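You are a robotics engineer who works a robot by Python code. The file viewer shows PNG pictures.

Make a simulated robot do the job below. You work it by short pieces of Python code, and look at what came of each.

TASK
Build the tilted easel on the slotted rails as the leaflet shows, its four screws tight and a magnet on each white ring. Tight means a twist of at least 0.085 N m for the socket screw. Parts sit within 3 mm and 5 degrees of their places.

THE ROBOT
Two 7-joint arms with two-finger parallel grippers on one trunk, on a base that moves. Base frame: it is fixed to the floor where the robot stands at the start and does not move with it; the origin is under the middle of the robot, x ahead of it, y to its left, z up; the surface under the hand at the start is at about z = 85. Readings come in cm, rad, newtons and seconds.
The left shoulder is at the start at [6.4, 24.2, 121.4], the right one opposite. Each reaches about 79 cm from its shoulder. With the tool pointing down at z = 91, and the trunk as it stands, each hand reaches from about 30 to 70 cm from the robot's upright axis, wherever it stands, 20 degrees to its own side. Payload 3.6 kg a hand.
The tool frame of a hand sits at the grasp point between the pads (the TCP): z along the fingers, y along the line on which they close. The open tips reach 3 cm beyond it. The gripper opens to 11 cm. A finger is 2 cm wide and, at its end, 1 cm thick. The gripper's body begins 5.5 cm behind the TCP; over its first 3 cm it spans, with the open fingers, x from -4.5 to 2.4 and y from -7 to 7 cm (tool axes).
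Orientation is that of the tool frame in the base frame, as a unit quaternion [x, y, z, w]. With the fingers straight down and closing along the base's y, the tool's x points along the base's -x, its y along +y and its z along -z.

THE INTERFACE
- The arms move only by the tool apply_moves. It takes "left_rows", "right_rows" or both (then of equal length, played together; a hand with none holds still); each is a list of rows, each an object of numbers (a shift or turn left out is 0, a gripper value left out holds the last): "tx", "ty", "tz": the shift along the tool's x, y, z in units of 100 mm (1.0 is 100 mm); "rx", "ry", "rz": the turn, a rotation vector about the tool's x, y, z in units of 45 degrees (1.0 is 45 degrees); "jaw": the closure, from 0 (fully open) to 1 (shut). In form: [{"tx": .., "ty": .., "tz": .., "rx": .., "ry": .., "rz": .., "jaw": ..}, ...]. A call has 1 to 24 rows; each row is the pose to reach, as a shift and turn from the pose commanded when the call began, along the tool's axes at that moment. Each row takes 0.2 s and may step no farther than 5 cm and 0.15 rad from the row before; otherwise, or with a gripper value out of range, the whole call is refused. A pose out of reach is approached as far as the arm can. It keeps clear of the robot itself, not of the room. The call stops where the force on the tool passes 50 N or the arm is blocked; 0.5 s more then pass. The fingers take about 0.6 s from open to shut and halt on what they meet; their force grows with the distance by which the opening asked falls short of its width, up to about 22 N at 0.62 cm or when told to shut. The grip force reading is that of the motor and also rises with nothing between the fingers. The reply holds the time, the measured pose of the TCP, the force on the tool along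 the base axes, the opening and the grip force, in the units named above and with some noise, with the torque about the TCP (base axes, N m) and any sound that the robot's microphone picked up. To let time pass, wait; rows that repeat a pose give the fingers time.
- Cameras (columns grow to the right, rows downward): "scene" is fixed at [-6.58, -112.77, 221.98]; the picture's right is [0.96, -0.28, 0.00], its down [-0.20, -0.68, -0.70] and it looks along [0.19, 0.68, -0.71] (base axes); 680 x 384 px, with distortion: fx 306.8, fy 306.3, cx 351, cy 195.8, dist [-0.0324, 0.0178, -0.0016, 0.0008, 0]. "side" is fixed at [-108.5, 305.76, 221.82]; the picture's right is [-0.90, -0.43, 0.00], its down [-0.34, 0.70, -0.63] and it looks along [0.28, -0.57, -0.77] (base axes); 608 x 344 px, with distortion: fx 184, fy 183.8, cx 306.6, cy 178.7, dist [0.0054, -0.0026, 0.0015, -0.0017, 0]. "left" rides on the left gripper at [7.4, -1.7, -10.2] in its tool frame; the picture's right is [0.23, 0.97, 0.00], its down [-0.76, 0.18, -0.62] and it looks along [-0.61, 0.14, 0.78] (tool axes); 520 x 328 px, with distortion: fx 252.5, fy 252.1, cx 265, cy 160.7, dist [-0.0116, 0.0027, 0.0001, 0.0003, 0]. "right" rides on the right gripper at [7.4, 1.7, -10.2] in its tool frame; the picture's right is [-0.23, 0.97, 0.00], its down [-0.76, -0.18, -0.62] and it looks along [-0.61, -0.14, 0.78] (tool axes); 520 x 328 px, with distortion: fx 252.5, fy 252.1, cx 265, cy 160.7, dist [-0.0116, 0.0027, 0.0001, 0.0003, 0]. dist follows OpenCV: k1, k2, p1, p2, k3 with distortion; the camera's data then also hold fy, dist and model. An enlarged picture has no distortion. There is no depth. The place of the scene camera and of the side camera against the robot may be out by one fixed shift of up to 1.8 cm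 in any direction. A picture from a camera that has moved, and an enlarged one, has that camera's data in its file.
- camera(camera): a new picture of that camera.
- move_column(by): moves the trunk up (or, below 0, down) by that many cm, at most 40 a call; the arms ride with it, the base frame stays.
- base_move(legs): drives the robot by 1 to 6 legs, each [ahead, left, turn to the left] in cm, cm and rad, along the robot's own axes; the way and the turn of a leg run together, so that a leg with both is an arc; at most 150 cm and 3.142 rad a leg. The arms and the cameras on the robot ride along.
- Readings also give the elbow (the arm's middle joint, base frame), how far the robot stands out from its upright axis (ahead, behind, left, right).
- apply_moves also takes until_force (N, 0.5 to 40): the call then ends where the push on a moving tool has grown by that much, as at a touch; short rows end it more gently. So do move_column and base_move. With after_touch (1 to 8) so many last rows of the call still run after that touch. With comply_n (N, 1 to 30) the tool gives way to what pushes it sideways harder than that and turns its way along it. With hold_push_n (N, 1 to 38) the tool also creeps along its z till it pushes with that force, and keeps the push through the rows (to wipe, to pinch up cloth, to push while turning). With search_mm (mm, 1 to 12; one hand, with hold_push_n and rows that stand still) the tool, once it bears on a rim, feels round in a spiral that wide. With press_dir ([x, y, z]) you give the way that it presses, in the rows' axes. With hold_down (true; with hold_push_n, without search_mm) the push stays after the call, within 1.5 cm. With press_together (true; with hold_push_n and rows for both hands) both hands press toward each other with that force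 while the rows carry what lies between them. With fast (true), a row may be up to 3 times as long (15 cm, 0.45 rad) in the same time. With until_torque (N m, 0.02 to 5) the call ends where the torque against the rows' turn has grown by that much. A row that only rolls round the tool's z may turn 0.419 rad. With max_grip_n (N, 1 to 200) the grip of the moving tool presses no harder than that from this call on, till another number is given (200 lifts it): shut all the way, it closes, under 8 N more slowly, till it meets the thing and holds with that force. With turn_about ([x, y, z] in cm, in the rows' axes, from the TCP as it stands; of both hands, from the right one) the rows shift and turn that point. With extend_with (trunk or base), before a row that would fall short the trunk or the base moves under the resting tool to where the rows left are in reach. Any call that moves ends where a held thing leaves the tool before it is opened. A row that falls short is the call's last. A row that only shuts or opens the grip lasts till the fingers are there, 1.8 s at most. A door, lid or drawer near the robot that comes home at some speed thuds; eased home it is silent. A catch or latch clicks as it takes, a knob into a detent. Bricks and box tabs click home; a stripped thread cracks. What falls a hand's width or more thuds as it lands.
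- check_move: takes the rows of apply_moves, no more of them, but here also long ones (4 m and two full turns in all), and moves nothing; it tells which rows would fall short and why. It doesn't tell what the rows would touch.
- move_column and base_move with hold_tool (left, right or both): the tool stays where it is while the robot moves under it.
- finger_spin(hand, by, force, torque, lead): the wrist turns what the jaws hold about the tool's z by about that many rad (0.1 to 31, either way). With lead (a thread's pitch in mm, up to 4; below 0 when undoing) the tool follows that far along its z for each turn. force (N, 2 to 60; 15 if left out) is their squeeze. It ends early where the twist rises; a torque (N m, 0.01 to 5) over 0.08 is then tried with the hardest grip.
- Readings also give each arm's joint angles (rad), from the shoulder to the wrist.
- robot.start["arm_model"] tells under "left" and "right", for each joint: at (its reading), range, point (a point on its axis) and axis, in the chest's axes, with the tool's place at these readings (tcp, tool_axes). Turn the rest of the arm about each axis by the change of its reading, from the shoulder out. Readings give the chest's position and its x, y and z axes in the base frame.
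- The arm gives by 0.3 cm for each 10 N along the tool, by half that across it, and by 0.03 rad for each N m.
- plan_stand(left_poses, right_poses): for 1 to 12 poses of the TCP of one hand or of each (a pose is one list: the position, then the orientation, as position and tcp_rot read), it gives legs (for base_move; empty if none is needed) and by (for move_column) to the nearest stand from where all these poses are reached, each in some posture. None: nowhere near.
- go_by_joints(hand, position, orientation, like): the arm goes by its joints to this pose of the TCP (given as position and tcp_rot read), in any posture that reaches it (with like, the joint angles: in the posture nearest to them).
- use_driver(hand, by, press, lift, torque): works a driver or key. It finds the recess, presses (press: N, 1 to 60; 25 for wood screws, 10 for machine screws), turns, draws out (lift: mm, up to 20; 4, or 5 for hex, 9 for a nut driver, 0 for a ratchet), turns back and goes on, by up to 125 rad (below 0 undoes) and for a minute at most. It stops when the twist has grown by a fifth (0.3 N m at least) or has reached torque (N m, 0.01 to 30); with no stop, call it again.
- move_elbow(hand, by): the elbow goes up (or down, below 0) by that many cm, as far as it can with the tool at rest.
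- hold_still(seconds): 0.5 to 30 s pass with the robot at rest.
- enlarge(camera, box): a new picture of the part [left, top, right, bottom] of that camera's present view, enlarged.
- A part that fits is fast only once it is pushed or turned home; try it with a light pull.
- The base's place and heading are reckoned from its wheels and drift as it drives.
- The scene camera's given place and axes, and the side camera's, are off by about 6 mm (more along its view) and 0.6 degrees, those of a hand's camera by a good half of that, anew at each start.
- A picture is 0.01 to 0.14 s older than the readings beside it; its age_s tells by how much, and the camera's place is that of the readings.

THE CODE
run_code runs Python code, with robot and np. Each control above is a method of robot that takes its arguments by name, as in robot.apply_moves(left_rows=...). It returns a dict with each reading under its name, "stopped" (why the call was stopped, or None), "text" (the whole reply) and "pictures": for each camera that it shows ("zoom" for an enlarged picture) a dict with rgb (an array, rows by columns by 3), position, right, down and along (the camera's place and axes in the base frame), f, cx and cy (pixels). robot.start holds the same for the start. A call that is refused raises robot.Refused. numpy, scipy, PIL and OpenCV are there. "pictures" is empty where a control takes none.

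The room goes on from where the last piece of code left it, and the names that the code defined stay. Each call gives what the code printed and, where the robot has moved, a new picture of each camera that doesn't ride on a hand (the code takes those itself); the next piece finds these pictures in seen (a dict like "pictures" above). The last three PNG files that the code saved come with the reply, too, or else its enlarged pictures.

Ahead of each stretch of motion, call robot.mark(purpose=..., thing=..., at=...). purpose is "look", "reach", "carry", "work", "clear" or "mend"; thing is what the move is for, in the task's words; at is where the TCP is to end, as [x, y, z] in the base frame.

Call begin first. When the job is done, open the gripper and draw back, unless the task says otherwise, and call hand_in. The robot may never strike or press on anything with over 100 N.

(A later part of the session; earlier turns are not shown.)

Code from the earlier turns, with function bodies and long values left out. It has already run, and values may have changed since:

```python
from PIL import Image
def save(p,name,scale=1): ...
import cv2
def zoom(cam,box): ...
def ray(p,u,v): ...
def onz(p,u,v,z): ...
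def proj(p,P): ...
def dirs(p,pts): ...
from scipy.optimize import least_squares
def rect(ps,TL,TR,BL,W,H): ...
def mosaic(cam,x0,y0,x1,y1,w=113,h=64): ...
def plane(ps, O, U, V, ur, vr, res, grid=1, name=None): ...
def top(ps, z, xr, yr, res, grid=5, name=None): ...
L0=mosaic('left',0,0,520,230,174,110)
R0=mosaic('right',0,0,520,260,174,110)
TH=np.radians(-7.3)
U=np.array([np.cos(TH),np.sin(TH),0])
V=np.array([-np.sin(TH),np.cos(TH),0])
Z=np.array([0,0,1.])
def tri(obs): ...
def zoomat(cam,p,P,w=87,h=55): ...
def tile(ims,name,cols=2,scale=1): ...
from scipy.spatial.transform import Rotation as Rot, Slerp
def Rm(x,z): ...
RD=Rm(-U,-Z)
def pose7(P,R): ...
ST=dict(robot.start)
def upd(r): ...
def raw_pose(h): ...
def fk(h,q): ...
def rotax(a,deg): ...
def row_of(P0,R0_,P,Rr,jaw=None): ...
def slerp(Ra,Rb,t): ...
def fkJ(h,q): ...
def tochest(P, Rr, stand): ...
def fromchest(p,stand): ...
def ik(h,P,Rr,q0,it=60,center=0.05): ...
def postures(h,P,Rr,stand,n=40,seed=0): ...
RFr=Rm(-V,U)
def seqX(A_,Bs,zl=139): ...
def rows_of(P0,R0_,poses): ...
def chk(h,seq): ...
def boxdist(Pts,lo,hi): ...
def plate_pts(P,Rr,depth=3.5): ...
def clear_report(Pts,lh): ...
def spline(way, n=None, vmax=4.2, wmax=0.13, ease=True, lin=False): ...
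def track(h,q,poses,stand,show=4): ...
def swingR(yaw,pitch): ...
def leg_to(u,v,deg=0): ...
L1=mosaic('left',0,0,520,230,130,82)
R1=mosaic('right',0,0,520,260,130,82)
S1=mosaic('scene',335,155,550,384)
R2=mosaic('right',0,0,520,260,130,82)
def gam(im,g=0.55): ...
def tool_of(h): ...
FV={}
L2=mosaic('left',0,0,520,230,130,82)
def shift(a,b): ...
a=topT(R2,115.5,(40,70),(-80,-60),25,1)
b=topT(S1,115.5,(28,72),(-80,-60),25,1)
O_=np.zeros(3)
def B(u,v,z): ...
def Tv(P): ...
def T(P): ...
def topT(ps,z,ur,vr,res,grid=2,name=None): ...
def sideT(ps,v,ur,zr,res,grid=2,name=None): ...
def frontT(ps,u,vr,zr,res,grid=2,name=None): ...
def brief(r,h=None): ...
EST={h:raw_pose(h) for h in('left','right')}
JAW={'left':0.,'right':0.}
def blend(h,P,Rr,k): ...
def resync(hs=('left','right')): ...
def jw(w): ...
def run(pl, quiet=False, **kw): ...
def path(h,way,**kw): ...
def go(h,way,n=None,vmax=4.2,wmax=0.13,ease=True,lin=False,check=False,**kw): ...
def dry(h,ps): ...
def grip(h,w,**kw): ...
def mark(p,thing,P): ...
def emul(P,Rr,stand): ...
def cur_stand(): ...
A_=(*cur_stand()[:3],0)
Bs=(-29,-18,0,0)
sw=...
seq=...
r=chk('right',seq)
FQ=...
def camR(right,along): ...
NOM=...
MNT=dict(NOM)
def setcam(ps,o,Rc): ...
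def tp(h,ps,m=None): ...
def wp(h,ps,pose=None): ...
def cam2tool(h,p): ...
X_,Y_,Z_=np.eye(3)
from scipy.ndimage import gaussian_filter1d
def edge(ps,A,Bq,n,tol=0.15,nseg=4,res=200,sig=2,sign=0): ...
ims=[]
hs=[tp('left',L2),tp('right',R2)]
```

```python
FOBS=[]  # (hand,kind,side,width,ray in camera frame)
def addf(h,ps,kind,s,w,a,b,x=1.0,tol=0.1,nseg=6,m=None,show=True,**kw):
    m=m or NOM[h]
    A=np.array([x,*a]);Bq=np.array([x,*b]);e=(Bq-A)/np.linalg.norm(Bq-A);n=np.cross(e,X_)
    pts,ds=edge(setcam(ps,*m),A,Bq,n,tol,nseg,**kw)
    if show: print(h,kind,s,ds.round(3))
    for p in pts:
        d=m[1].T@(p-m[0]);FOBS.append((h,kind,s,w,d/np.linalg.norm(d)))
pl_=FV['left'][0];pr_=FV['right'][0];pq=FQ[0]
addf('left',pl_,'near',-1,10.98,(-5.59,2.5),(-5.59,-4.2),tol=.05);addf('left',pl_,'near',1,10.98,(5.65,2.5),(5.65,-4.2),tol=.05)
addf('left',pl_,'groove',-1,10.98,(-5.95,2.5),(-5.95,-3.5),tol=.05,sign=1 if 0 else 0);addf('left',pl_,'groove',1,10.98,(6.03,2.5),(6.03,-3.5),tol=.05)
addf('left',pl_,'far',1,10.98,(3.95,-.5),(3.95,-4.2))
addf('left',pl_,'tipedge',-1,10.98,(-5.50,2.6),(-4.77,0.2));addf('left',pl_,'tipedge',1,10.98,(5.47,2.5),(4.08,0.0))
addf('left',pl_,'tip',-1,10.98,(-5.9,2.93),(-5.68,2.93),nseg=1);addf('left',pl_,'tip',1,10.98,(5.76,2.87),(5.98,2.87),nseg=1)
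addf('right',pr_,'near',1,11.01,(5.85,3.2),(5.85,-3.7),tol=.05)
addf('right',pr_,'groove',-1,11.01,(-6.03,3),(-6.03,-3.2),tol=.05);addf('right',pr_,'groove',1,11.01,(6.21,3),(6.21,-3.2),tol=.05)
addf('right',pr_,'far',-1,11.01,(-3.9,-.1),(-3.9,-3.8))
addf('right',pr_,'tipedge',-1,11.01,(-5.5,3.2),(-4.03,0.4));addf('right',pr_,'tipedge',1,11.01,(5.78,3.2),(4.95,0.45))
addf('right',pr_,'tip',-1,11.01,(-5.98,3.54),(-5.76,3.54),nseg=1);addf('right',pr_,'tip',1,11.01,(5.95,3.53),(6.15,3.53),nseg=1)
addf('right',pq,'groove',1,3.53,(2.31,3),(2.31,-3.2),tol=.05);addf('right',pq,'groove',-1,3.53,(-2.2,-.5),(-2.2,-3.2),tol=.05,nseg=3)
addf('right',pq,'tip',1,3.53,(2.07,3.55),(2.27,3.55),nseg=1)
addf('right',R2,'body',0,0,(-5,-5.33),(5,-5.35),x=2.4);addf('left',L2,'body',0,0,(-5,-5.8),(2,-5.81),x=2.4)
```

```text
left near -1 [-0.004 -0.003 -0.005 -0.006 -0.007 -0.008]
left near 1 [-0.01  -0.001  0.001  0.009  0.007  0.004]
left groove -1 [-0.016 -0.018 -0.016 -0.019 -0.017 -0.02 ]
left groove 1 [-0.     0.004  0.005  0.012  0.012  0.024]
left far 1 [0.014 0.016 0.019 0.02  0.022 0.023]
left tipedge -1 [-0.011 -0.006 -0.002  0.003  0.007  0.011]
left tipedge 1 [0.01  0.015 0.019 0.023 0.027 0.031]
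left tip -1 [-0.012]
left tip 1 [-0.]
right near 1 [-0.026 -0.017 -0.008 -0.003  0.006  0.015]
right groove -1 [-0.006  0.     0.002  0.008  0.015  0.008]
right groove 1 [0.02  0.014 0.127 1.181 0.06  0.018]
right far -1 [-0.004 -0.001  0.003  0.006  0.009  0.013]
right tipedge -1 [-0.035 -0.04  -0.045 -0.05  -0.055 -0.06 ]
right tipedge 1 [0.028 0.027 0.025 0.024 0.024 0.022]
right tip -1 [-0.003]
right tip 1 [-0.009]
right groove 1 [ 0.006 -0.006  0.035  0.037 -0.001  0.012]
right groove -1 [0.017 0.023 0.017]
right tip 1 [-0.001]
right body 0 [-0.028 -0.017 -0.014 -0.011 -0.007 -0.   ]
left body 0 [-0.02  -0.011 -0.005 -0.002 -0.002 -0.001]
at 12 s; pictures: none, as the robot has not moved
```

```python
def edge(ps,A,Bq,n,tol=0.15,nseg=4,res=200,sig=2,sign=0,dark=False):
    A=np.array(A,float);Bq=np.array(Bq,float);Ln=np.linalg.norm(Bq-A);e=(Bq-A)/Ln;n=np.array(n,float)
    im=plane(ps,A,n,e,(-tol-8/res,tol+8/res),(0,Ln),res,0).astype(float);out=[];ds=[]
    im=255*(im/255)**0.6
    for k,part in enumerate(np.array_split(im,nseg)):
        pr=np.sort(part,0)[len(part)//5:len(part)-len(part)//5].mean(0);g3=gaussian_filter1d(pr,sig,axis=0,order=1);g=np.linalg.norm(g3,axis=1)
        if sign: g=g*(np.sign(g3.sum(1))==sign)
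        if dark: g=-gaussian_filter1d(pr.sum(1),sig)
        i=8+np.argmax(g[8:-8]);den=g[i-1]-2*g[i]+g[i+1];d=i+np.clip(0.5*(g[i-1]-g[i+1])/den if den<0 else 0,-1,1)
        d=-tol-8/res+d/res;out.append(A+e*Ln*(k+.5)/nseg+n*d);ds.append(d)
    return np.array(out),np.array(ds)
FOBS=[o for o in FOBS if o[1]!='groove']
addf('left',pl_,'groove',-1,10.98,(-5.95,2.5),(-5.95,-3.5),tol=.05,dark=True);addf('left',pl_,'groove',1,10.98,(6.03,2.5),(6.03,-3.5),tol=.05,dark=True)
addf('right',pr_,'groove',-1,11.01,(-6.03,3),(-6.03,-3.2),tol=.05,dark=True);addf('right',pr_,'groove',1,11.01,(6.21,3),(6.21,-3.2),tol=.05,dark=True)
addf('right',pq,'groove',1,3.53,(2.31,3),(2.31,-3.2),tol=.05,dark=True);addf('right',pq,'groove',-1,3.53,(-2.2,-.5),(-2.2,-3.2),tol=.05,nseg=3,dark=True)
addf('right',pq,'outer',1,3.53,(3.42,-2.5),(3.42,-3.5),tol=.06,nseg=1);addf('right',pq,'outer',-1,3.53,(-3.3,-2.5),(-3.3,-3.5),tol=.06,nseg=1)
addf('right',pr_,'outer',-1,11.01,(-7.17,-2.5),(-7.17,-3.0),tol=.06,nseg=1)
def blob(ps,C0,e1,e2,rad,res=150,dark=True,chan=None,show=False):
    im=plane(ps,C0,e1,e2,(-rad,rad),(-rad,rad),res,0)
    g=cv2.GaussianBlur((im.astype(float).mean(2) if chan is None else chan(im.astype(float))).astype(np.float32),(0,0),1.5)
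    g8=cv2.normalize(g,None,0,255,cv2.NORM_MINMAX).astype(np.uint8)
    _,m=cv2.threshold(g8,0,255,(cv2.THRESH_BINARY_INV if dark else cv2.THRESH_BINARY)+cv2.THRESH_OTSU)
    cs,_=cv2.findContours(m,cv2.RETR_EXTERNAL,cv2.CHAIN_APPROX_NONE)
    c=max(cs,key=lambda c:cv2.contourArea(c)/(1+np.linalg.norm(c[:,0].mean(0)-rad*res)/res*3));hull=cv2.convexHull(c);M=cv2.moments(hull)
    cx,cy=M['m10']/M['m00'],M['m01']/M['m00']
    im=im.copy();cv2.drawContours(im,[hull],-1,(0,255,0),1);BLOB.append(im)
    return np.array(C0,float)+np.array(e1)*(cx/res-rad)+np.array(e2)*(cy/res-rad),2*np.sqrt(M['m00']/np.pi)/res
BLOB=[]
Lb=[zoom('left',b) for b in([40,180,127,235],[140,195,227,250],[340,225,427,280],[410,235,497,290])]
for h,ps,ys,z0 in(('left',Lb,(-4.56,-2.49,2.6,4.68),-6.64),('right',R2,(-4.69,-2.56,2.63,4.77),-6.18)):
    for k,y0 in enumerate(ys):
        p,dia=blob(tp(h,ps,NOM[h]),[2.4,y0,z0],Y_,Z_,0.4);print(h,p.round(3),round(dia,3))
        d=NOM[h][1].T@(p-NOM[h][0]);FOBS.append((h,'bolt%d'%(k in(0,3)),1 if k>1 else -1,0,d/np.linalg.norm(d)))
tile(BLOB,'a.png',8)
GEO0=dict(a=.97,gn=.05,gg=.41,af=.95,gt=.05,zt=2.98,zte=2.97,xb=2.4,zb=-5.5,xbolt=2.45,zbolt=-6.4,yb0=2.5,yb1=4.55,go=1.45)
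def mount_of(h,x): return NOM[h][0]+x[:3],Rot.from_rotvec(x[3:6]).as_matrix()@NOM[h][1]
def fres(mt,G):
    out=[]
    for h,kind,s,w,d in FOBS:
        o,Rc=mt[h];d=Rc@d
        if kind.startswith('bolt'):
            P=np.array([G['xbolt'],s*G['yb'+kind[-1]],G['zbolt']]);e=np.cross(P-o,d);out+=list(e/0.01);continue
        A,e,sg={'near':([G['a'],s*(w/2+G['gn']),0],Z_,.006),'groove':([G['a'],s*(w/2+G['gg']),0],Z_,.006),'far':([-G['af'],s*(w/2+G['gn']),0],Z_,.004),
           'tipedge':([0,s*(w/2+G['gn']),G['zte']],X_,.005),'tip':([G['a'],0,G['zt']],Y_,.01),'body':([G['xb'],0,G['zb']],Y_,.005),'outer':([G['a'],s*(w/2+G['go']),0],Z_,.01)}[kind]
        n=np.cross(d,e);out.append((np.array(A)-o)@n/np.linalg.norm(n)/sg)
    return out
def fitmount():
    ks=list(GEO0)
    def f(x):
        G=dict(zip(ks,x[12:]));mt={'left':mount_of('left',x[:6]),'right':mount_of('right',x[6:12])}
        pri=list(x[:12]/np.tile([.3,.3,.3,.006,.006,.006],2))+[(G['a']-G['af']-.02)/.02,(G['zt']-2.98)/.02,(G['zte']-G['zt']+.01)/.03,(G['gn']-.04)/.03,(G['gt']-.05),(G['xb']-2.4)/.3,(G['a']-1)/.05]
        return np.array(fres(mt,G)+pri)
    s=least_squares(f,np.r_[np.zeros(12),[GEO0[k] for k in ks]],loss='soft_l1')
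    sd=np.sqrt(np.diag(np.linalg.inv(s.jac.T@s.jac)))
    print('rms',np.sqrt(np.mean(s.fun**2)));print('L',s.x[:3].round(3),np.degrees(s.x[3:6]).round(2),'R',s.x[6:9].round(3),np.degrees(s.x[9:12]).round(2));print('sd',sd[:3].round(3),np.degrees(sd[3:6]).round(2))
    print({k:round(float(v),3) for k,v in zip(ks,s.x[12:])})
    MNT['left']=mount_of('left',s.x[:6]);MNT['right']=mount_of('right',s.x[6:12]);return s
sF=fitmount()
```

```text
left groove -1 [-0.001 -0.003  0.001 -0.004 -0.002 -0.006]
left groove 1 [-0.02  -0.015 -0.015 -0.005 -0.006  0.007]
right groove -1 [0.013 0.019 0.02  0.025 0.032 0.027]
right groove 1 [-0.005 -0.004  0.018  0.023  0.02   0.044]
right groove 1 [-0.017 -0.026  0.008  0.013  0.016  0.03 ]
right groove -1 [-0.    -0.001 -0.007]
right outer 1 [0.02]
right outer -1 [0.021]
right outer -1 [0.013]
left [ 2.4   -4.563 -6.63 ] 0.477
left [ 2.4   -2.486 -6.634] 0.477
left [ 2.4    2.549 -6.65 ] 0.473
left [ 2.4    4.612 -6.658] 0.47
right [ 2.4   -4.689 -6.163] 0.492
right [ 2.4   -2.579 -6.299] 0.732
right [ 2.4    2.626 -6.192] 0.489
right [ 2.4    4.767 -6.201] 0.489
rms 1.3816459972896893
L [-0.11  -0.029  0.339] [ 0.04 -0.15 -0.12] R [-0.241 -0.027 -0.012] [ 0.41 -0.14  0.2 ]
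sd [0.016 0.015 0.029] [0.04 0.06 0.05]
{'a': 0.982, 'gn': 0.044, 'gg': 0.398, 'af': 0.96, 'gt': 0.05, 'zt': 2.979, 'zte': 3.003, 'xb': 2.139, 'zb': -5.35, 'xbolt': 2.315, 'zbolt': -6.343, 'yb0': 2.515, 'yb1': 4.573, 'go': 1.478}
at 12 s; pictures: a.png
```

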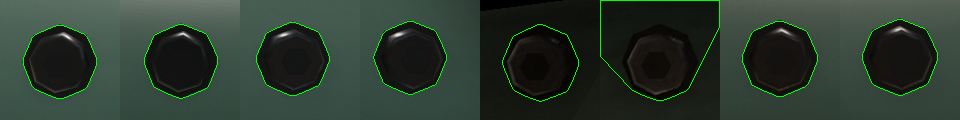

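```python
idx=[i for i,o in enumerate(FOBS) if o[0]=='right' and o[1]=='bolt0' and o[2]==-1];FOBS.pop(idx[0])
sF=fitmount()
pq=tp('right',FQ[0])
a=gam(plane(pq,Z_*-3.4,Y_,X_,(-3,3),(-3,5),100,1))
b=gam(plane(pq,Y_*0.55,X_,Z_,(-4,4),(4,-4),100,1))
tile([a,b],'a.png',2)
Pt,Rt=cam2tool('right',FQ[0][0]);print(T(Pt),T(EST['right'][0]))
```

```text
rms 1.040781569428617
L [-0.111 -0.035  0.342] [ 0.02 -0.15 -0.13] R [-0.242 -0.031 -0.015] [ 0.41 -0.12  0.19]
sd [0.016 0.015 0.029] [0.04 0.06 0.05]
{'a': 0.982, 'gn': 0.044, 'gg': 0.397, 'af': 0.96, 'gt': 0.05, 'zt': 2.979, 'zte': 3.003, 'xb': 2.104, 'zb': -5.318, 'xbolt': 2.302, 'zbolt': -6.331, 'yb0': 2.514, 'yb1': 4.585, 'go': 1.477}
[ 51.53135896 -74.23248227 112.04412235] [ 51.42662962 -74.20617164 111.972     ]
at 12 s; pictures: a.png
```

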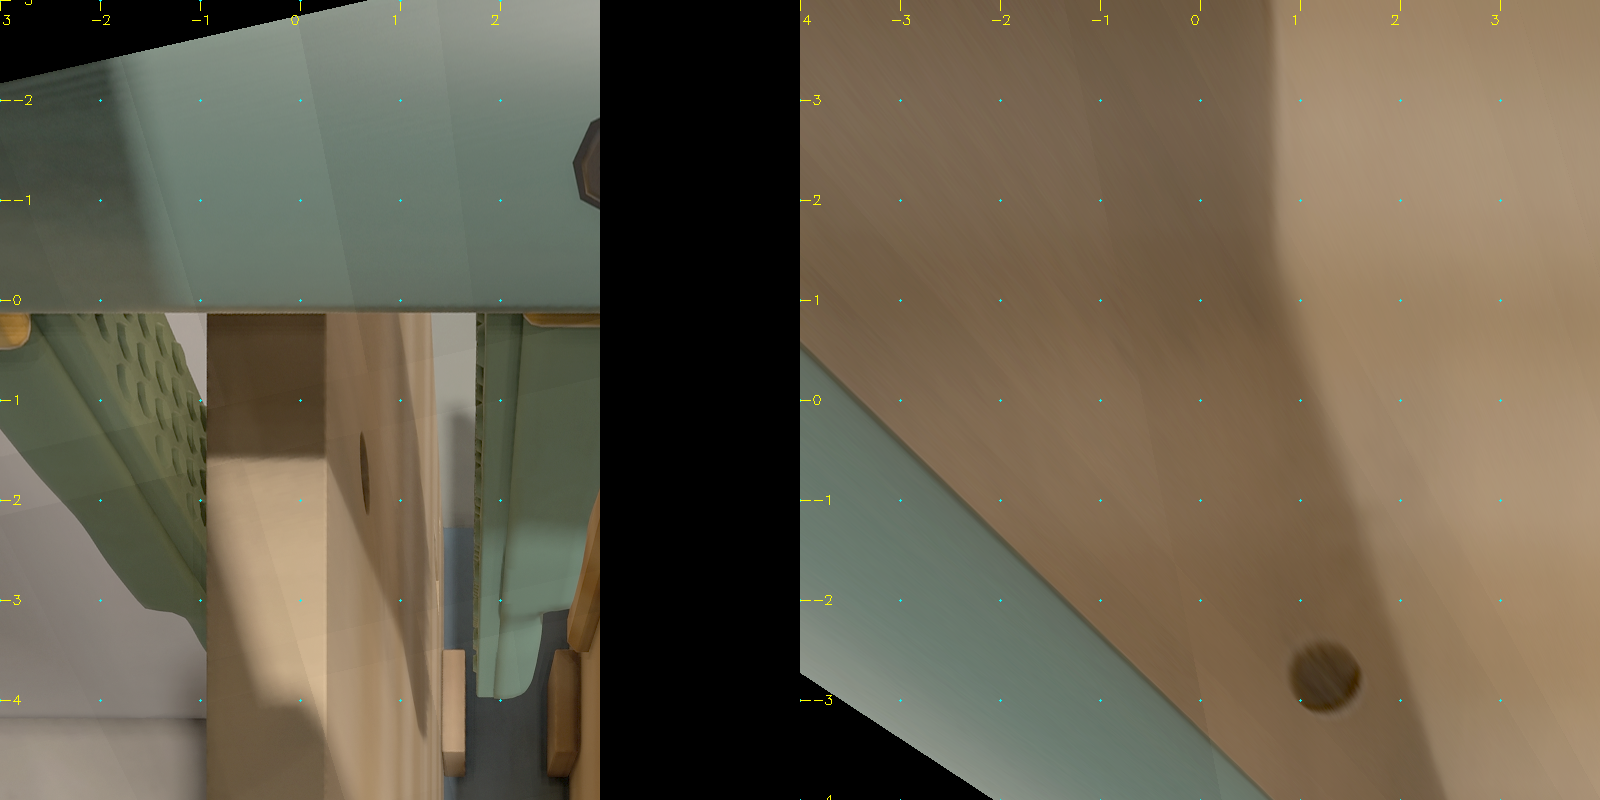

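```python
P,Rr=EST['right'];P2=P+Rr@np.array([-0.25,-0.33,0])
r=run({'right':[(P2,Rr,jw(2.4)),(P2,Rr,1.0),(P2,Rr,1.0)]})
mark('carry','base plate',B(36.5,-19,93))
r=go('right',[(P2+Z*7,Rr,1.0)],vmax=1.6)
pq=tp('right',mosaic('right',200,0,360,220,87,55))
a=gam(plane(pq,Z_*-3.37,Y_,X_,(-3,3),(-3,5),100,1))
b=gam(plane(pq,Y_*0.6,X_,Z_,(-20,20),(30,-4),25,2))
tile([a,b],'a.png',2)
```

```text
t=12.4 stopped=None
  right T[ 51.7  -74.46 111.94] z[-0.     0.002 -1.   ] x[-1.    -0.007  0.   ] F[-1.4 -0.4  2. ] M[ 0.09 -0.01  0.  ] w=1.21 g=22.1 q=[ 2.2   1.26 -1.93  1.37  2.44 -2.14  0.84]
  left_mean force: [-0.17, 0.24, 0.22]
  right_mean force: [-2.02, 0.65, 1.71]
  right joints allow a turn about the tool's z of: [2.269, -4.014]
t=14.1 stopped=None
  right T[ 51.71 -74.69 118.95] z[ 0.  0. -1.] x[-1.    -0.005  0.   ] F[ 0.9  0.3 -7.3] M[ 0.01  0.02 -0.02] w=1.21 g=21.6 q=[ 2.34  1.18 -1.94  1.25  2.62 -2.38  0.96]
  right joints allow a turn about the tool's z of: [2.269, -4.363]
at 14 s; pictures: scene, side, a.png
```

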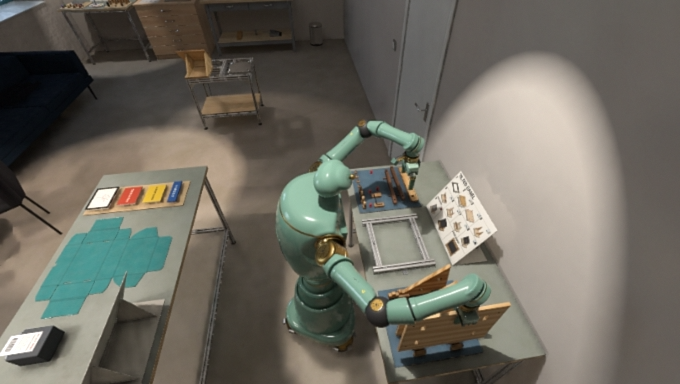

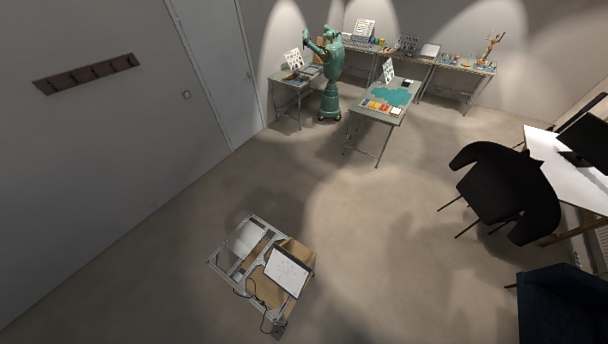

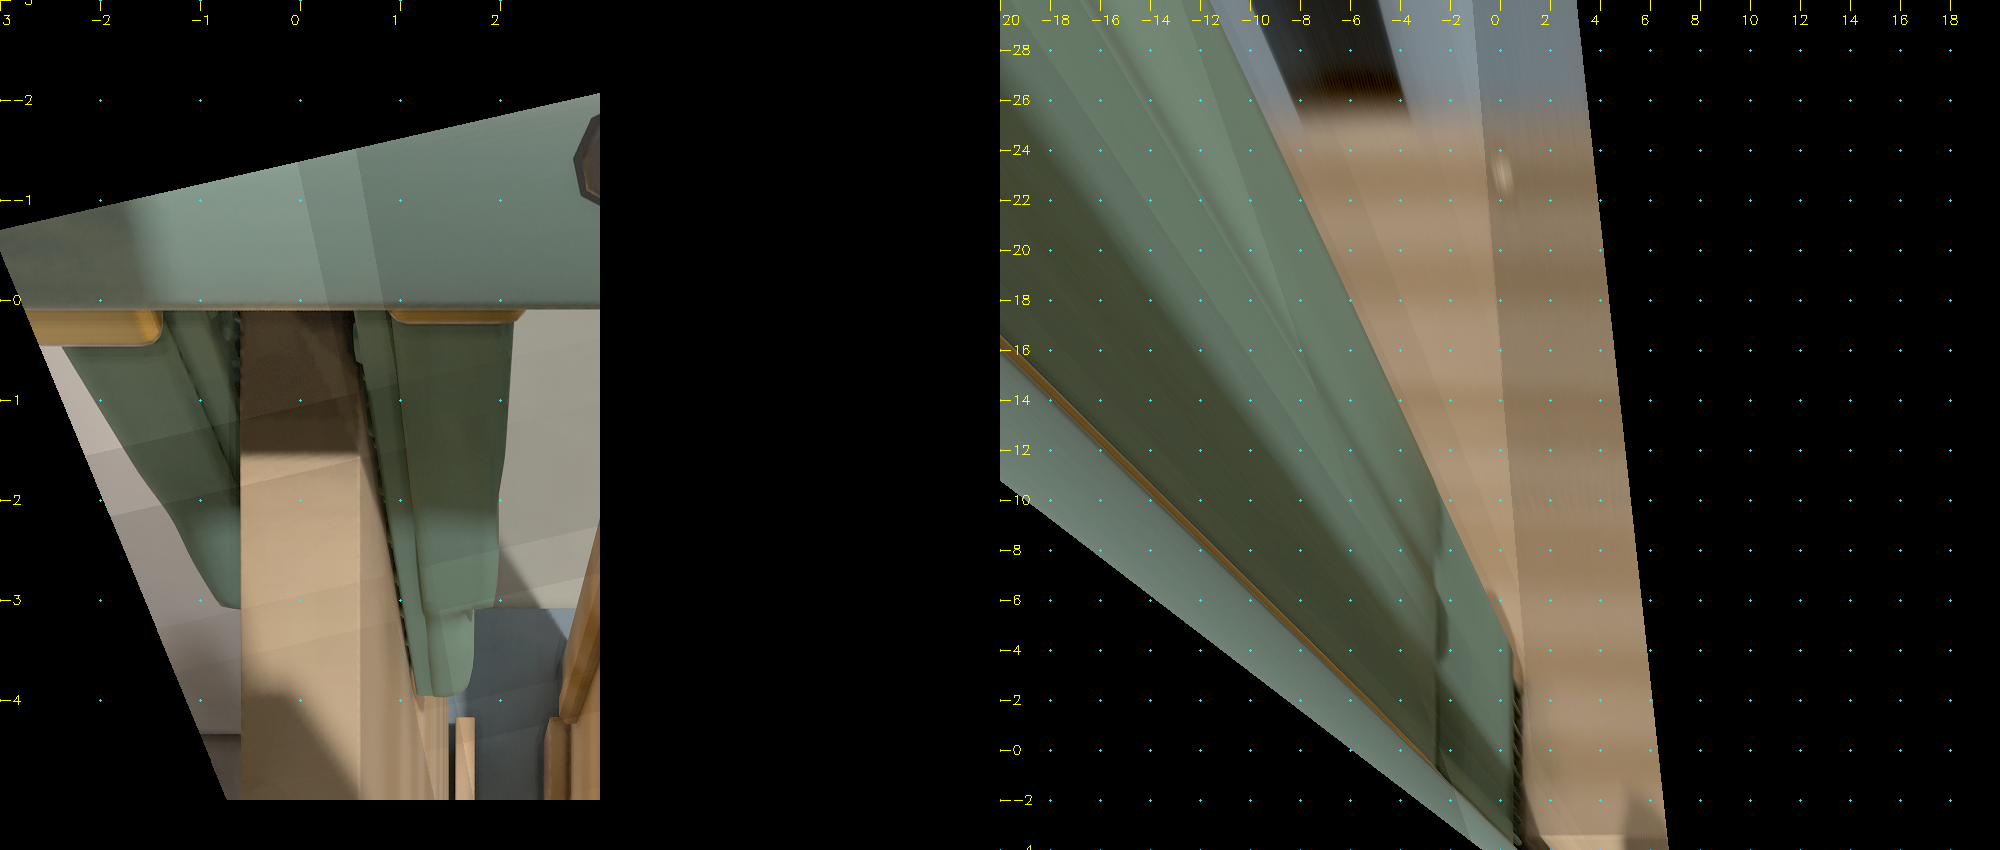

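```python
def drive(u,v,deg=0,legs=None,**kw):
    x0,y0,h0=ST['robot x, y, heading']
    r=upd(robot.base_move(legs=legs or [leg_to(u,v,deg)],**kw));x1,y1,h1=ST['robot x, y, heading']
    Q=rotax(Z,np.degrees(h1-h0))
    for h in EST:
        P,Rr=EST[h];EST[h]=(np.array([x1,y1,0])+Q@(P-np.array([x0,y0,0])),Q@Rr);blend(h,*raw_pose(h),0.6)
    brief(r);print('stand',np.round(cur_stand(),2));return r
def leg_to(u,v,deg=0):
    x,y,hd=ST['robot x, y, heading'];G=B(u,v,0);ph=TH+np.radians(deg)-hd
    d=np.array([[np.cos(hd),np.sin(hd)],[-np.sin(hd),np.cos(hd)]])@(G[:2]-[x,y])
    if abs(ph)>1e-4:
        a=np.sin(ph)/ph;b=(1-np.cos(ph))/ph;d=np.linalg.solve([[a,-b],[b,a]],d)
    return [float(d[0]),float(d[1]),float(ph)]
r=drive(-30,-19,0)
def snap(h,name=None,sc=1.6):
    p=robot.camera(camera=h)['pictures'][h]
    if name: save(p,name,sc)
    return p
L=snap('left');R=snap('right');tile([L,R],'a.png',2,1.6)
```

```text
t=16.4 stopped=None
  left T[ 17.14  -6.23 124.2 ] z[-0.004 -0.    -1.   ] x[-1.    -0.011  0.004] F[-1.   1.1 -0.1] M[-0.02  0.04 -0.02] w=10.98 g=0.0 q=[ 2.31  0.47 -1.74  1.51  2.84 -2.14  1.78]
  right T[ 16.95 -72.31 118.8 ] z[-0.002 -0.    -1.   ] x[-1.    -0.005  0.002] F[ 0.8 -0.2 -7.8] M[-0.03  0.01 -0.01] w=1.21 g=22.6 q=[ 2.34  1.18 -1.94  1.25  2.62 -2.38  0.95]
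stand [-30.19 -19.02   0.83  -0.21]
at 16 s; pictures: scene, side, a.png
```

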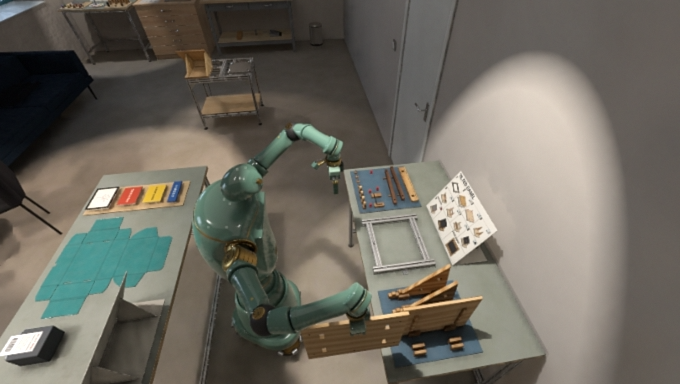

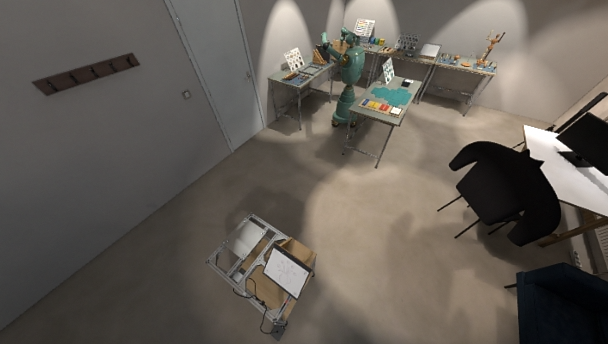

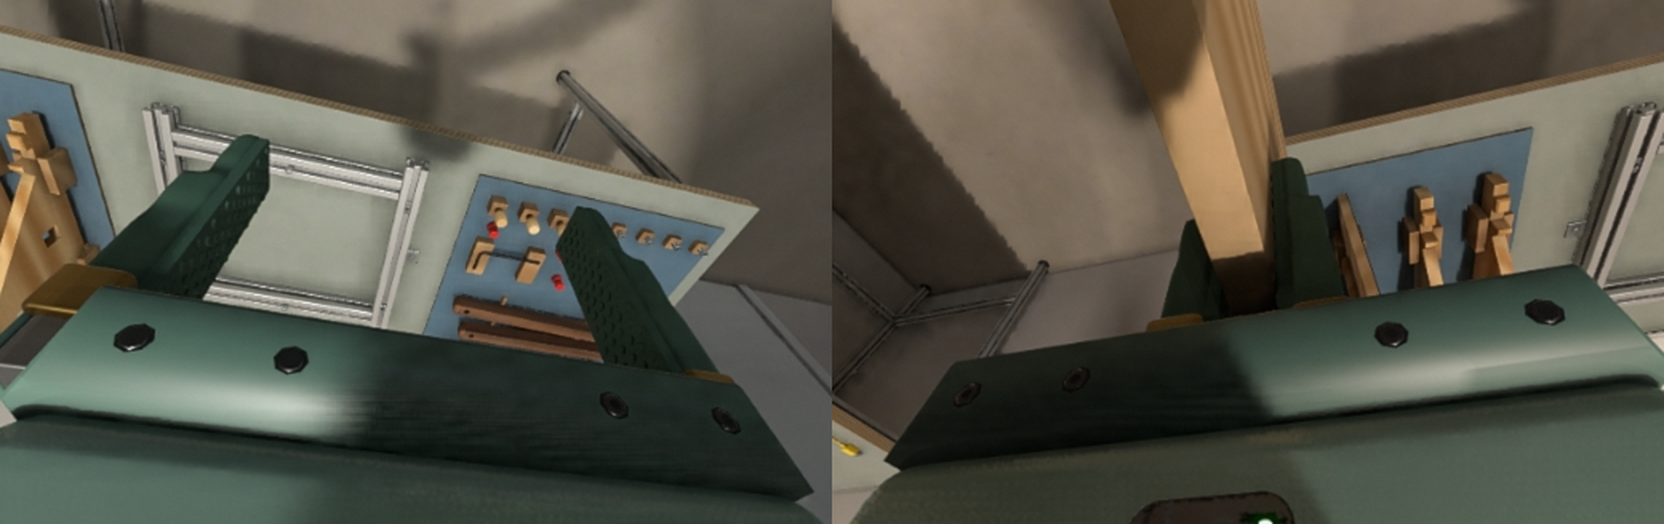

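```python
def cal(h,ps,pose=None):
    return wp(h,ps,pose or cam2tool(h,ps[0]))
L3=mosaic('left',60,40,480,230,87,55);R3=mosaic('right',280,50,520,200,87,55)
for h,ps in(('left',L3),('right',R3)):
    blend(h,*cam2tool(h,ps[0]),0.4)
VC={'L0':cal('left',L0),'R0':cal('right',R0),'L1':cal('left',L1),'L2':cal('left',L2),'R1':cal('right',R1),'R2':cal('right',R2),'L3':wp('left',L3),'R3':wp('right',R3),'S':S1}
def patches(keys,P,rad=1.5,res=100,grid=0.5,g=0.8):
    out=[]
    for k in keys:
        ps=VC[k] if isinstance(k,str) else k
        im=gam(topT(ps,P[2],(P[0]-rad,P[0]+rad),(P[1]-rad,P[1]+rad),res,grid),g)
        if isinstance(k,str): cv2.putText(im,k,(im.shape[1]-40,im.shape[0]-8),0,0.7,(255,0,0),2)
        out.append(im)
    return out
tile(patches(['L0','R0','L1','L2','R1','L3','S'],(60.5,-19,89.3),1.5,80)+patches(['L3','S'],(35.5,-19,89.3),1.5,80),'a.png',5,1.3)
topT(VC['L3'],88,(26,66),(-40,2),36,2,'b.png');
```

```text
at 16 s; pictures: a.png, b.png
```

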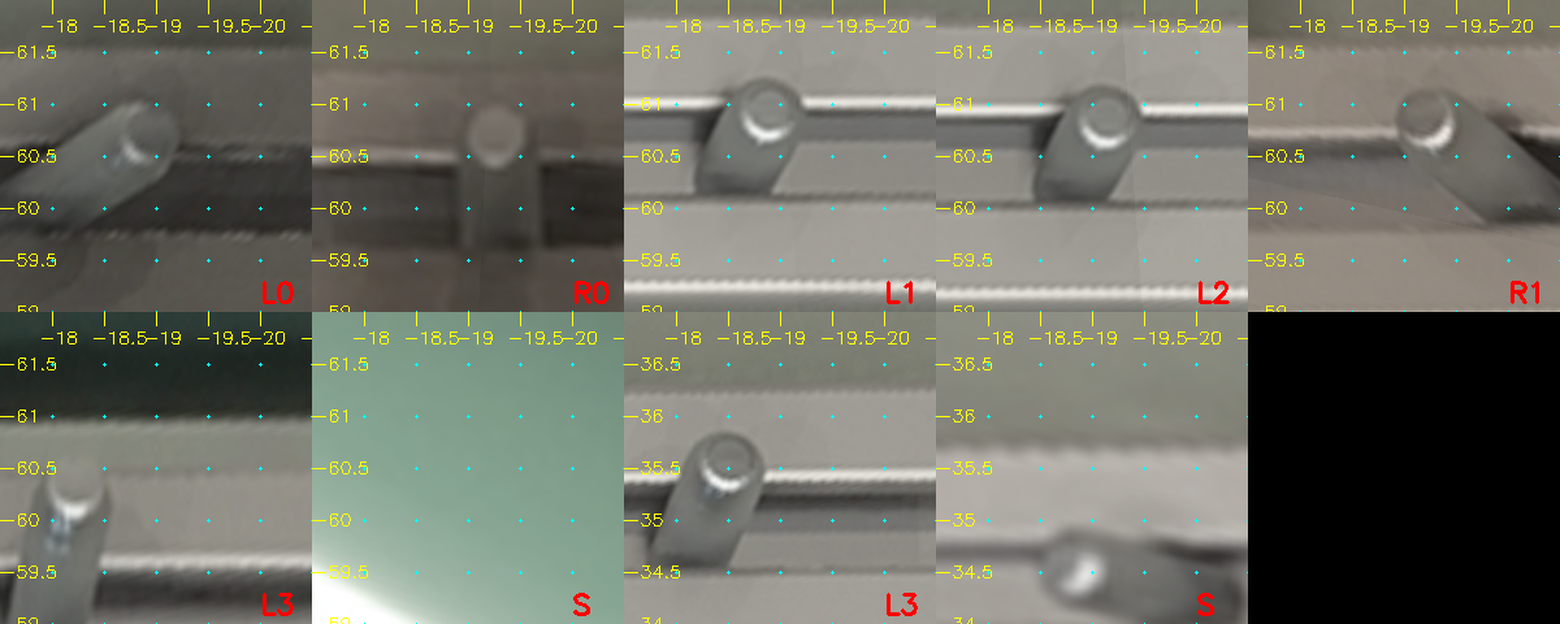

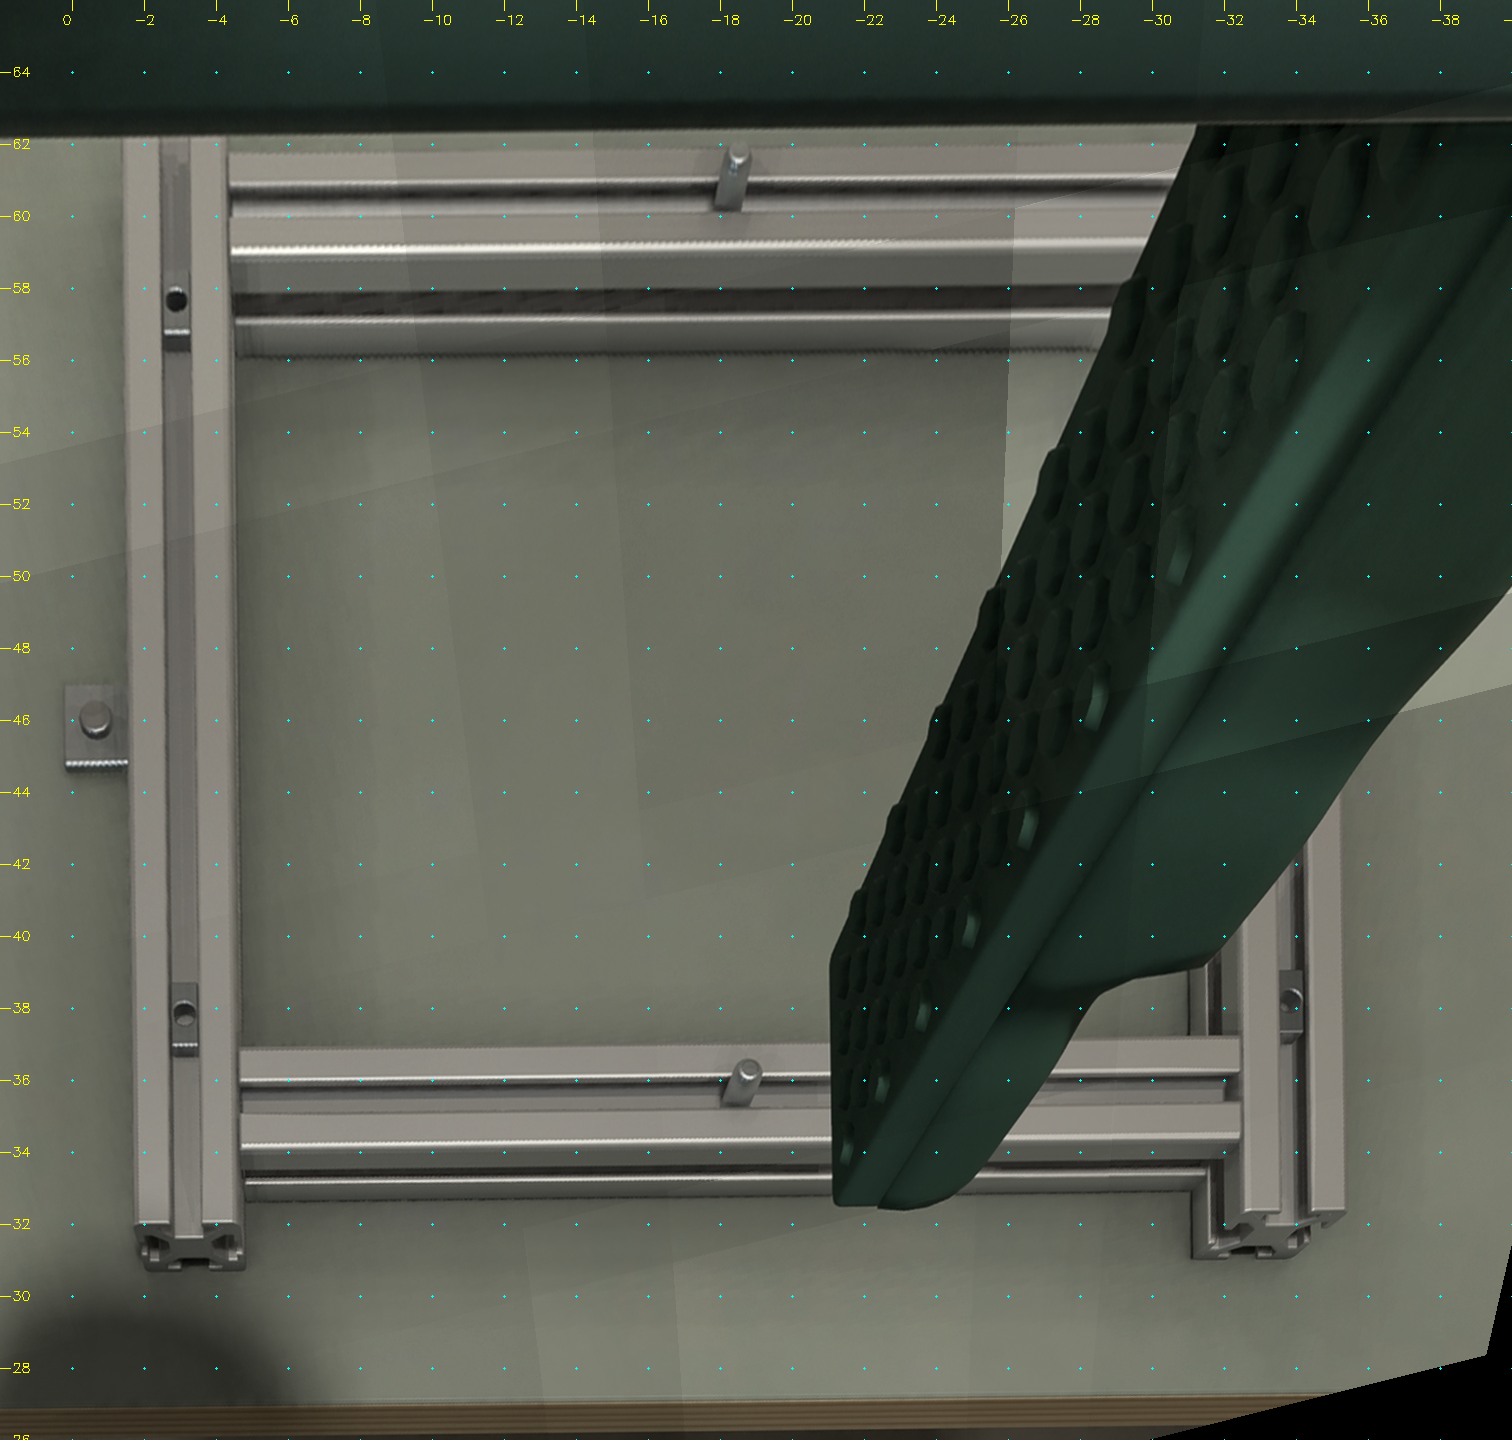

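```python
def setframe(cu,cv,dyaw,ref=(48,-19)):
    global O_,TH,U,V,RD,RFr
    Cb=B(cu,cv,0);TH=TH+np.radians(dyaw)
    U=np.array([np.cos(TH),np.sin(TH),0]);V=np.array([-np.sin(TH),np.cos(TH),0])
    O_=Cb-ref[0]*U-ref[1]*V;RD=Rm(-U,-Z);RFr=Rm(-V,U)
    print('frame',O_.round(2),round(np.degrees(TH),2))
setframe(48.26,-18.46,0.62)
print(np.round(cur_stand(),2),T(EST['right'][0]),T(EST['left'][0]))
sw=[(B(13.5,-61,119),swingR(30,0)),(B(12.5,-44,118.5),swingR(68,4)),(B(16,-27,115.5),swingR(88,30)),(B(27,-19.5,108),swingR(90,64)),(B(36.6,-19,97.3),swingR(90,82))]
pr=path('right',sw,wmax=0.115)
LH=(B(25,6,121),rotax(Z,-22)@RD)
pl=path('left',[LH],n=14);pl=pl+[pl[-1]]*(len(pr)-len(pl))
print(len(pr),dry('right',pr),dry('left',pl))
for a,b in list(zip(pr,pl))[::2]: print({k:float(v) for k,v in clear_report(plate_pts(a[0],a[1]),T(b[0])).items()})
```

```text
frame [0.06 0.01 0.  ] -6.68
[-30.45 -18.71   0.21  -0.21] [ 16.0957424  -72.29523133 118.8723932 ] [ 16.87933276  -6.2278786  124.35218444]
26 every row is in reach every row is in reach
{'board': 1.8, 'wedge': 12.5, 'table': 2.9, 'leaf': 50.2, 'lefthand': 57.0}
{'board': 4.0, 'wedge': 5.6, 'table': 3.0, 'leaf': 46.6, 'lefthand': 50.5}
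{'board': 12.6, 'wedge': 6.7, 'table': 3.0, 'leaf': 44.8, 'lefthand': 43.1}
{'board': 20.3, 'wedge': 9.4, 'table': 3.0, 'leaf': 45.2, 'lefthand': 36.3}
{'board': 25.0, 'wedge': 14.9, 'table': 4.4, 'leaf': 47.5, 'lefthand': 30.2}
{'board': 26.5, 'wedge': 20.2, 'table': 6.5, 'leaf': 50.2, 'lefthand': 23.6}
{'board': 22.2, 'wedge': 18.7, 'table': 5.3, 'leaf': 48.9, 'lefthand': 16.5}
{'board': 19.1, 'wedge': 12.4, 'table': 2.7, 'leaf': 44.8, 'lefthand': 10.2}
{'board': 20.5, 'wedge': 4.5, 'table': 3.4, 'leaf': 39.0, 'lefthand': 5.5}
{'board': 23.9, 'wedge': 4.9, 'table': 5.0, 'leaf': 31.5, 'lefthand': 3.8}
{'board': 26.2, 'wedge': 7.2, 'table': 6.6, 'leaf': 24.0, 'lefthand': 7.1}
{'board': 26.8, 'wedge': 7.9, 'table': 6.4, 'leaf': 16.7, 'lefthand': 13.2}
{'board': 27.0, 'wedge': 8.0, 'table': 4.6, 'leaf': 11.2, 'lefthand': 19.1}
at 16 s; pictures: scene, side
```

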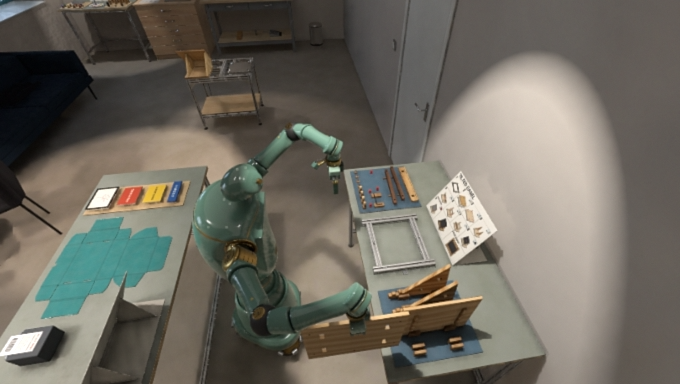

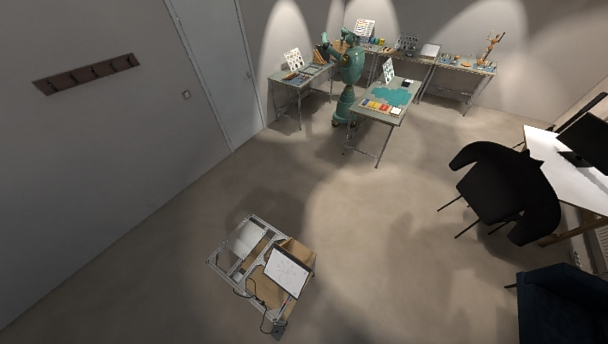

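```python
sw=[(B(13.2,-66,119.3),swingR(12,0)),(B(12.5,-45,119.3),swingR(66,4)),(B(16,-27,116),swingR(88,30)),(B(27,-19.5,108.5),swingR(90,64)),(B(36.6,-19,97.5),swingR(90,82))]
pr=path('right',sw,wmax=0.135,vmax=4.6)
LH=(B(25,9,121),rotax(Z,-24)@RD)
pl=path('left',[LH],n=14);pl=pl+[pl[-1]]*(len(pr)-len(pl))
print(len(pr),dry('right',pr),dry('left',pl))
cl=[clear_report(plate_pts(a[0],a[1]),T(b[0])) for a,b in zip(pr,pl)];print({k:float(min(c[k] for c in cl)) for k in cl[0]})
if len(pr)<=24 and 'every' in dry('right',pr) and 'every' in dry('left',pl):
    r=run({'right':pr,'left':pl})
    L=snap('left');R=snap('right');tile([L,R],'a.png',2,1.6)
```

```text
23 every row is in reach every row is in reach
{'board': 2.0, 'wedge': 3.7, 'table': 3.0, 'leaf': 10.3, 'lefthand': 5.6}
t=22.7 stopped=None
  left T[ 25.01   8.75 121.26] z[-0.002  0.002 -1.   ] x[-0.912  0.409  0.002] F[-0.7  0.5 -0.7] M[-0.03 -0.   -0.01] w=10.98 g=0.1 q=[ 2.09  0.66 -1.61  1.23  2.7  -2.38  1.08]
  right T[ 36.76 -19.27  97.44] z[ 0.989 -0.005 -0.145] x[-0.005 -1.     0.002] F[-0.3 -0.6 -7.4] M[-0.01  0.84 -0.01] w=1.21 g=21.8 q=[ 1.5   0.05 -2.02  1.23  0.34 -1.43  0.88]
  left joints allow a turn about the tool's z of: [4.363, -2.269]
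  right joints allow a turn about the tool's z of: [3.316, -4.189]
at 23 s; pictures: scene, side, a.png
```

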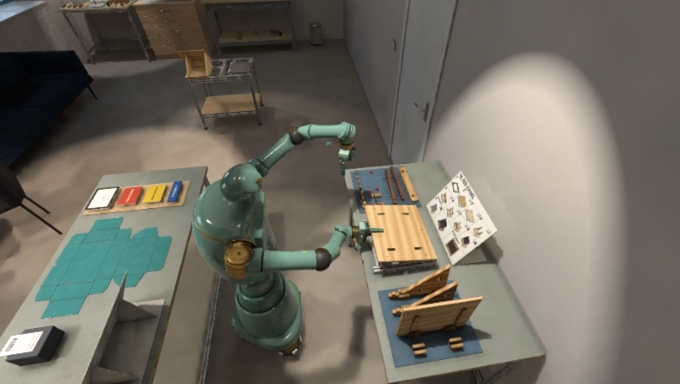

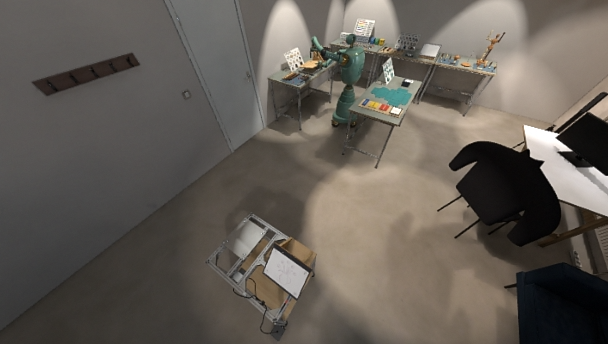

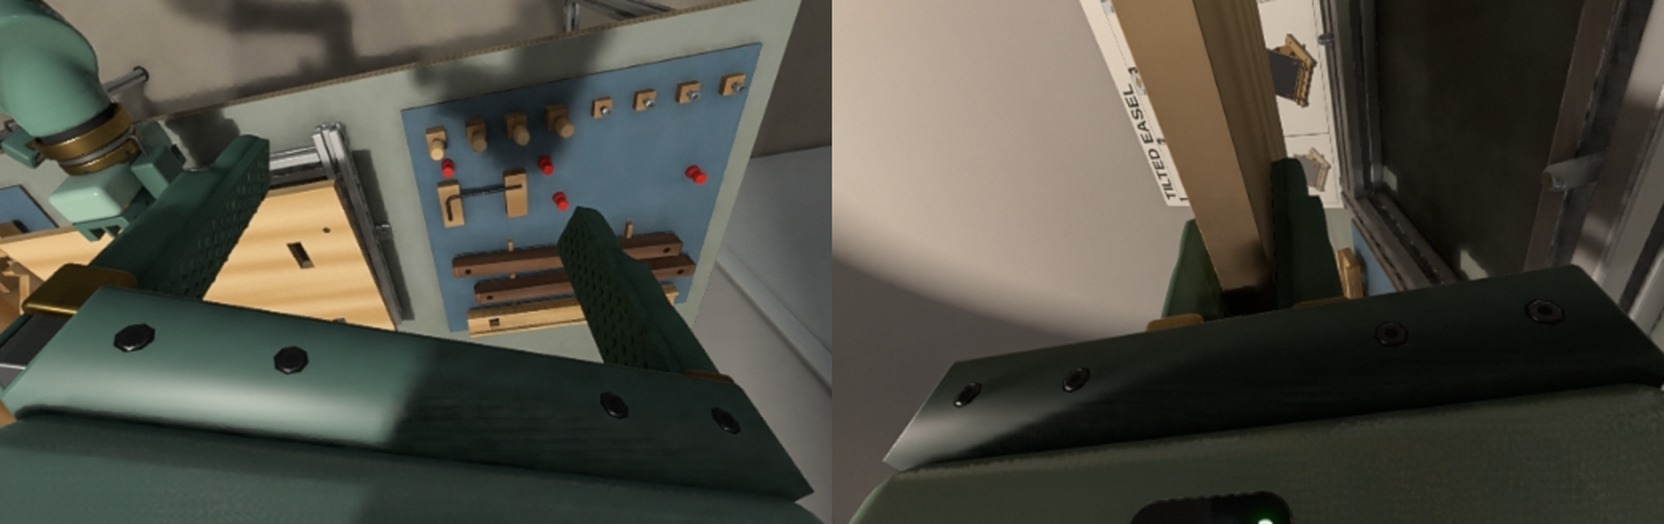

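```python
L4=mosaic('left',130,20,490,230,87,55);R4=mosaic('right',200,0,520,170,87,55)
for h,ps in(('left',L4),('right',R4)): blend(h,*cam2tool(h,ps[0]),0.4)
VC['L4']=wp('left',L4);VC['R4']=wp('right',R4)
P,Rr=EST['right'];print(T(P),Tv(Rr.T).round(4))
a=gam(frontT(VC['R4'],60.5,(-22,-16),(87,95),100,0.5),0.6)
b=gam(topT(VC['R4'],88.95,(33.5,37.5),(-21,-17),150,0.5),0.6)
c=gam(plane(tp('right',R4),Z_*-3.37,Y_,X_,(-2,2),(-1,7),100,1),0.6)
tile([a,b,c],'a.png',3)
b=gam(plane(tp('right',R4),Y_*0.6,X_,Z_,(-6,8),(32,-4),25,2),0.6);Image.fromarray(b).save('b.png')
```

```text
[ 36.69050359 -19.16834067  97.47968006] [[-0.0028 -1.      0.001 ]
 [-0.1435 -0.0006 -0.9896]
 [ 0.9896 -0.0029 -0.1435]]
at 23 s; pictures: a.png, b.png
```

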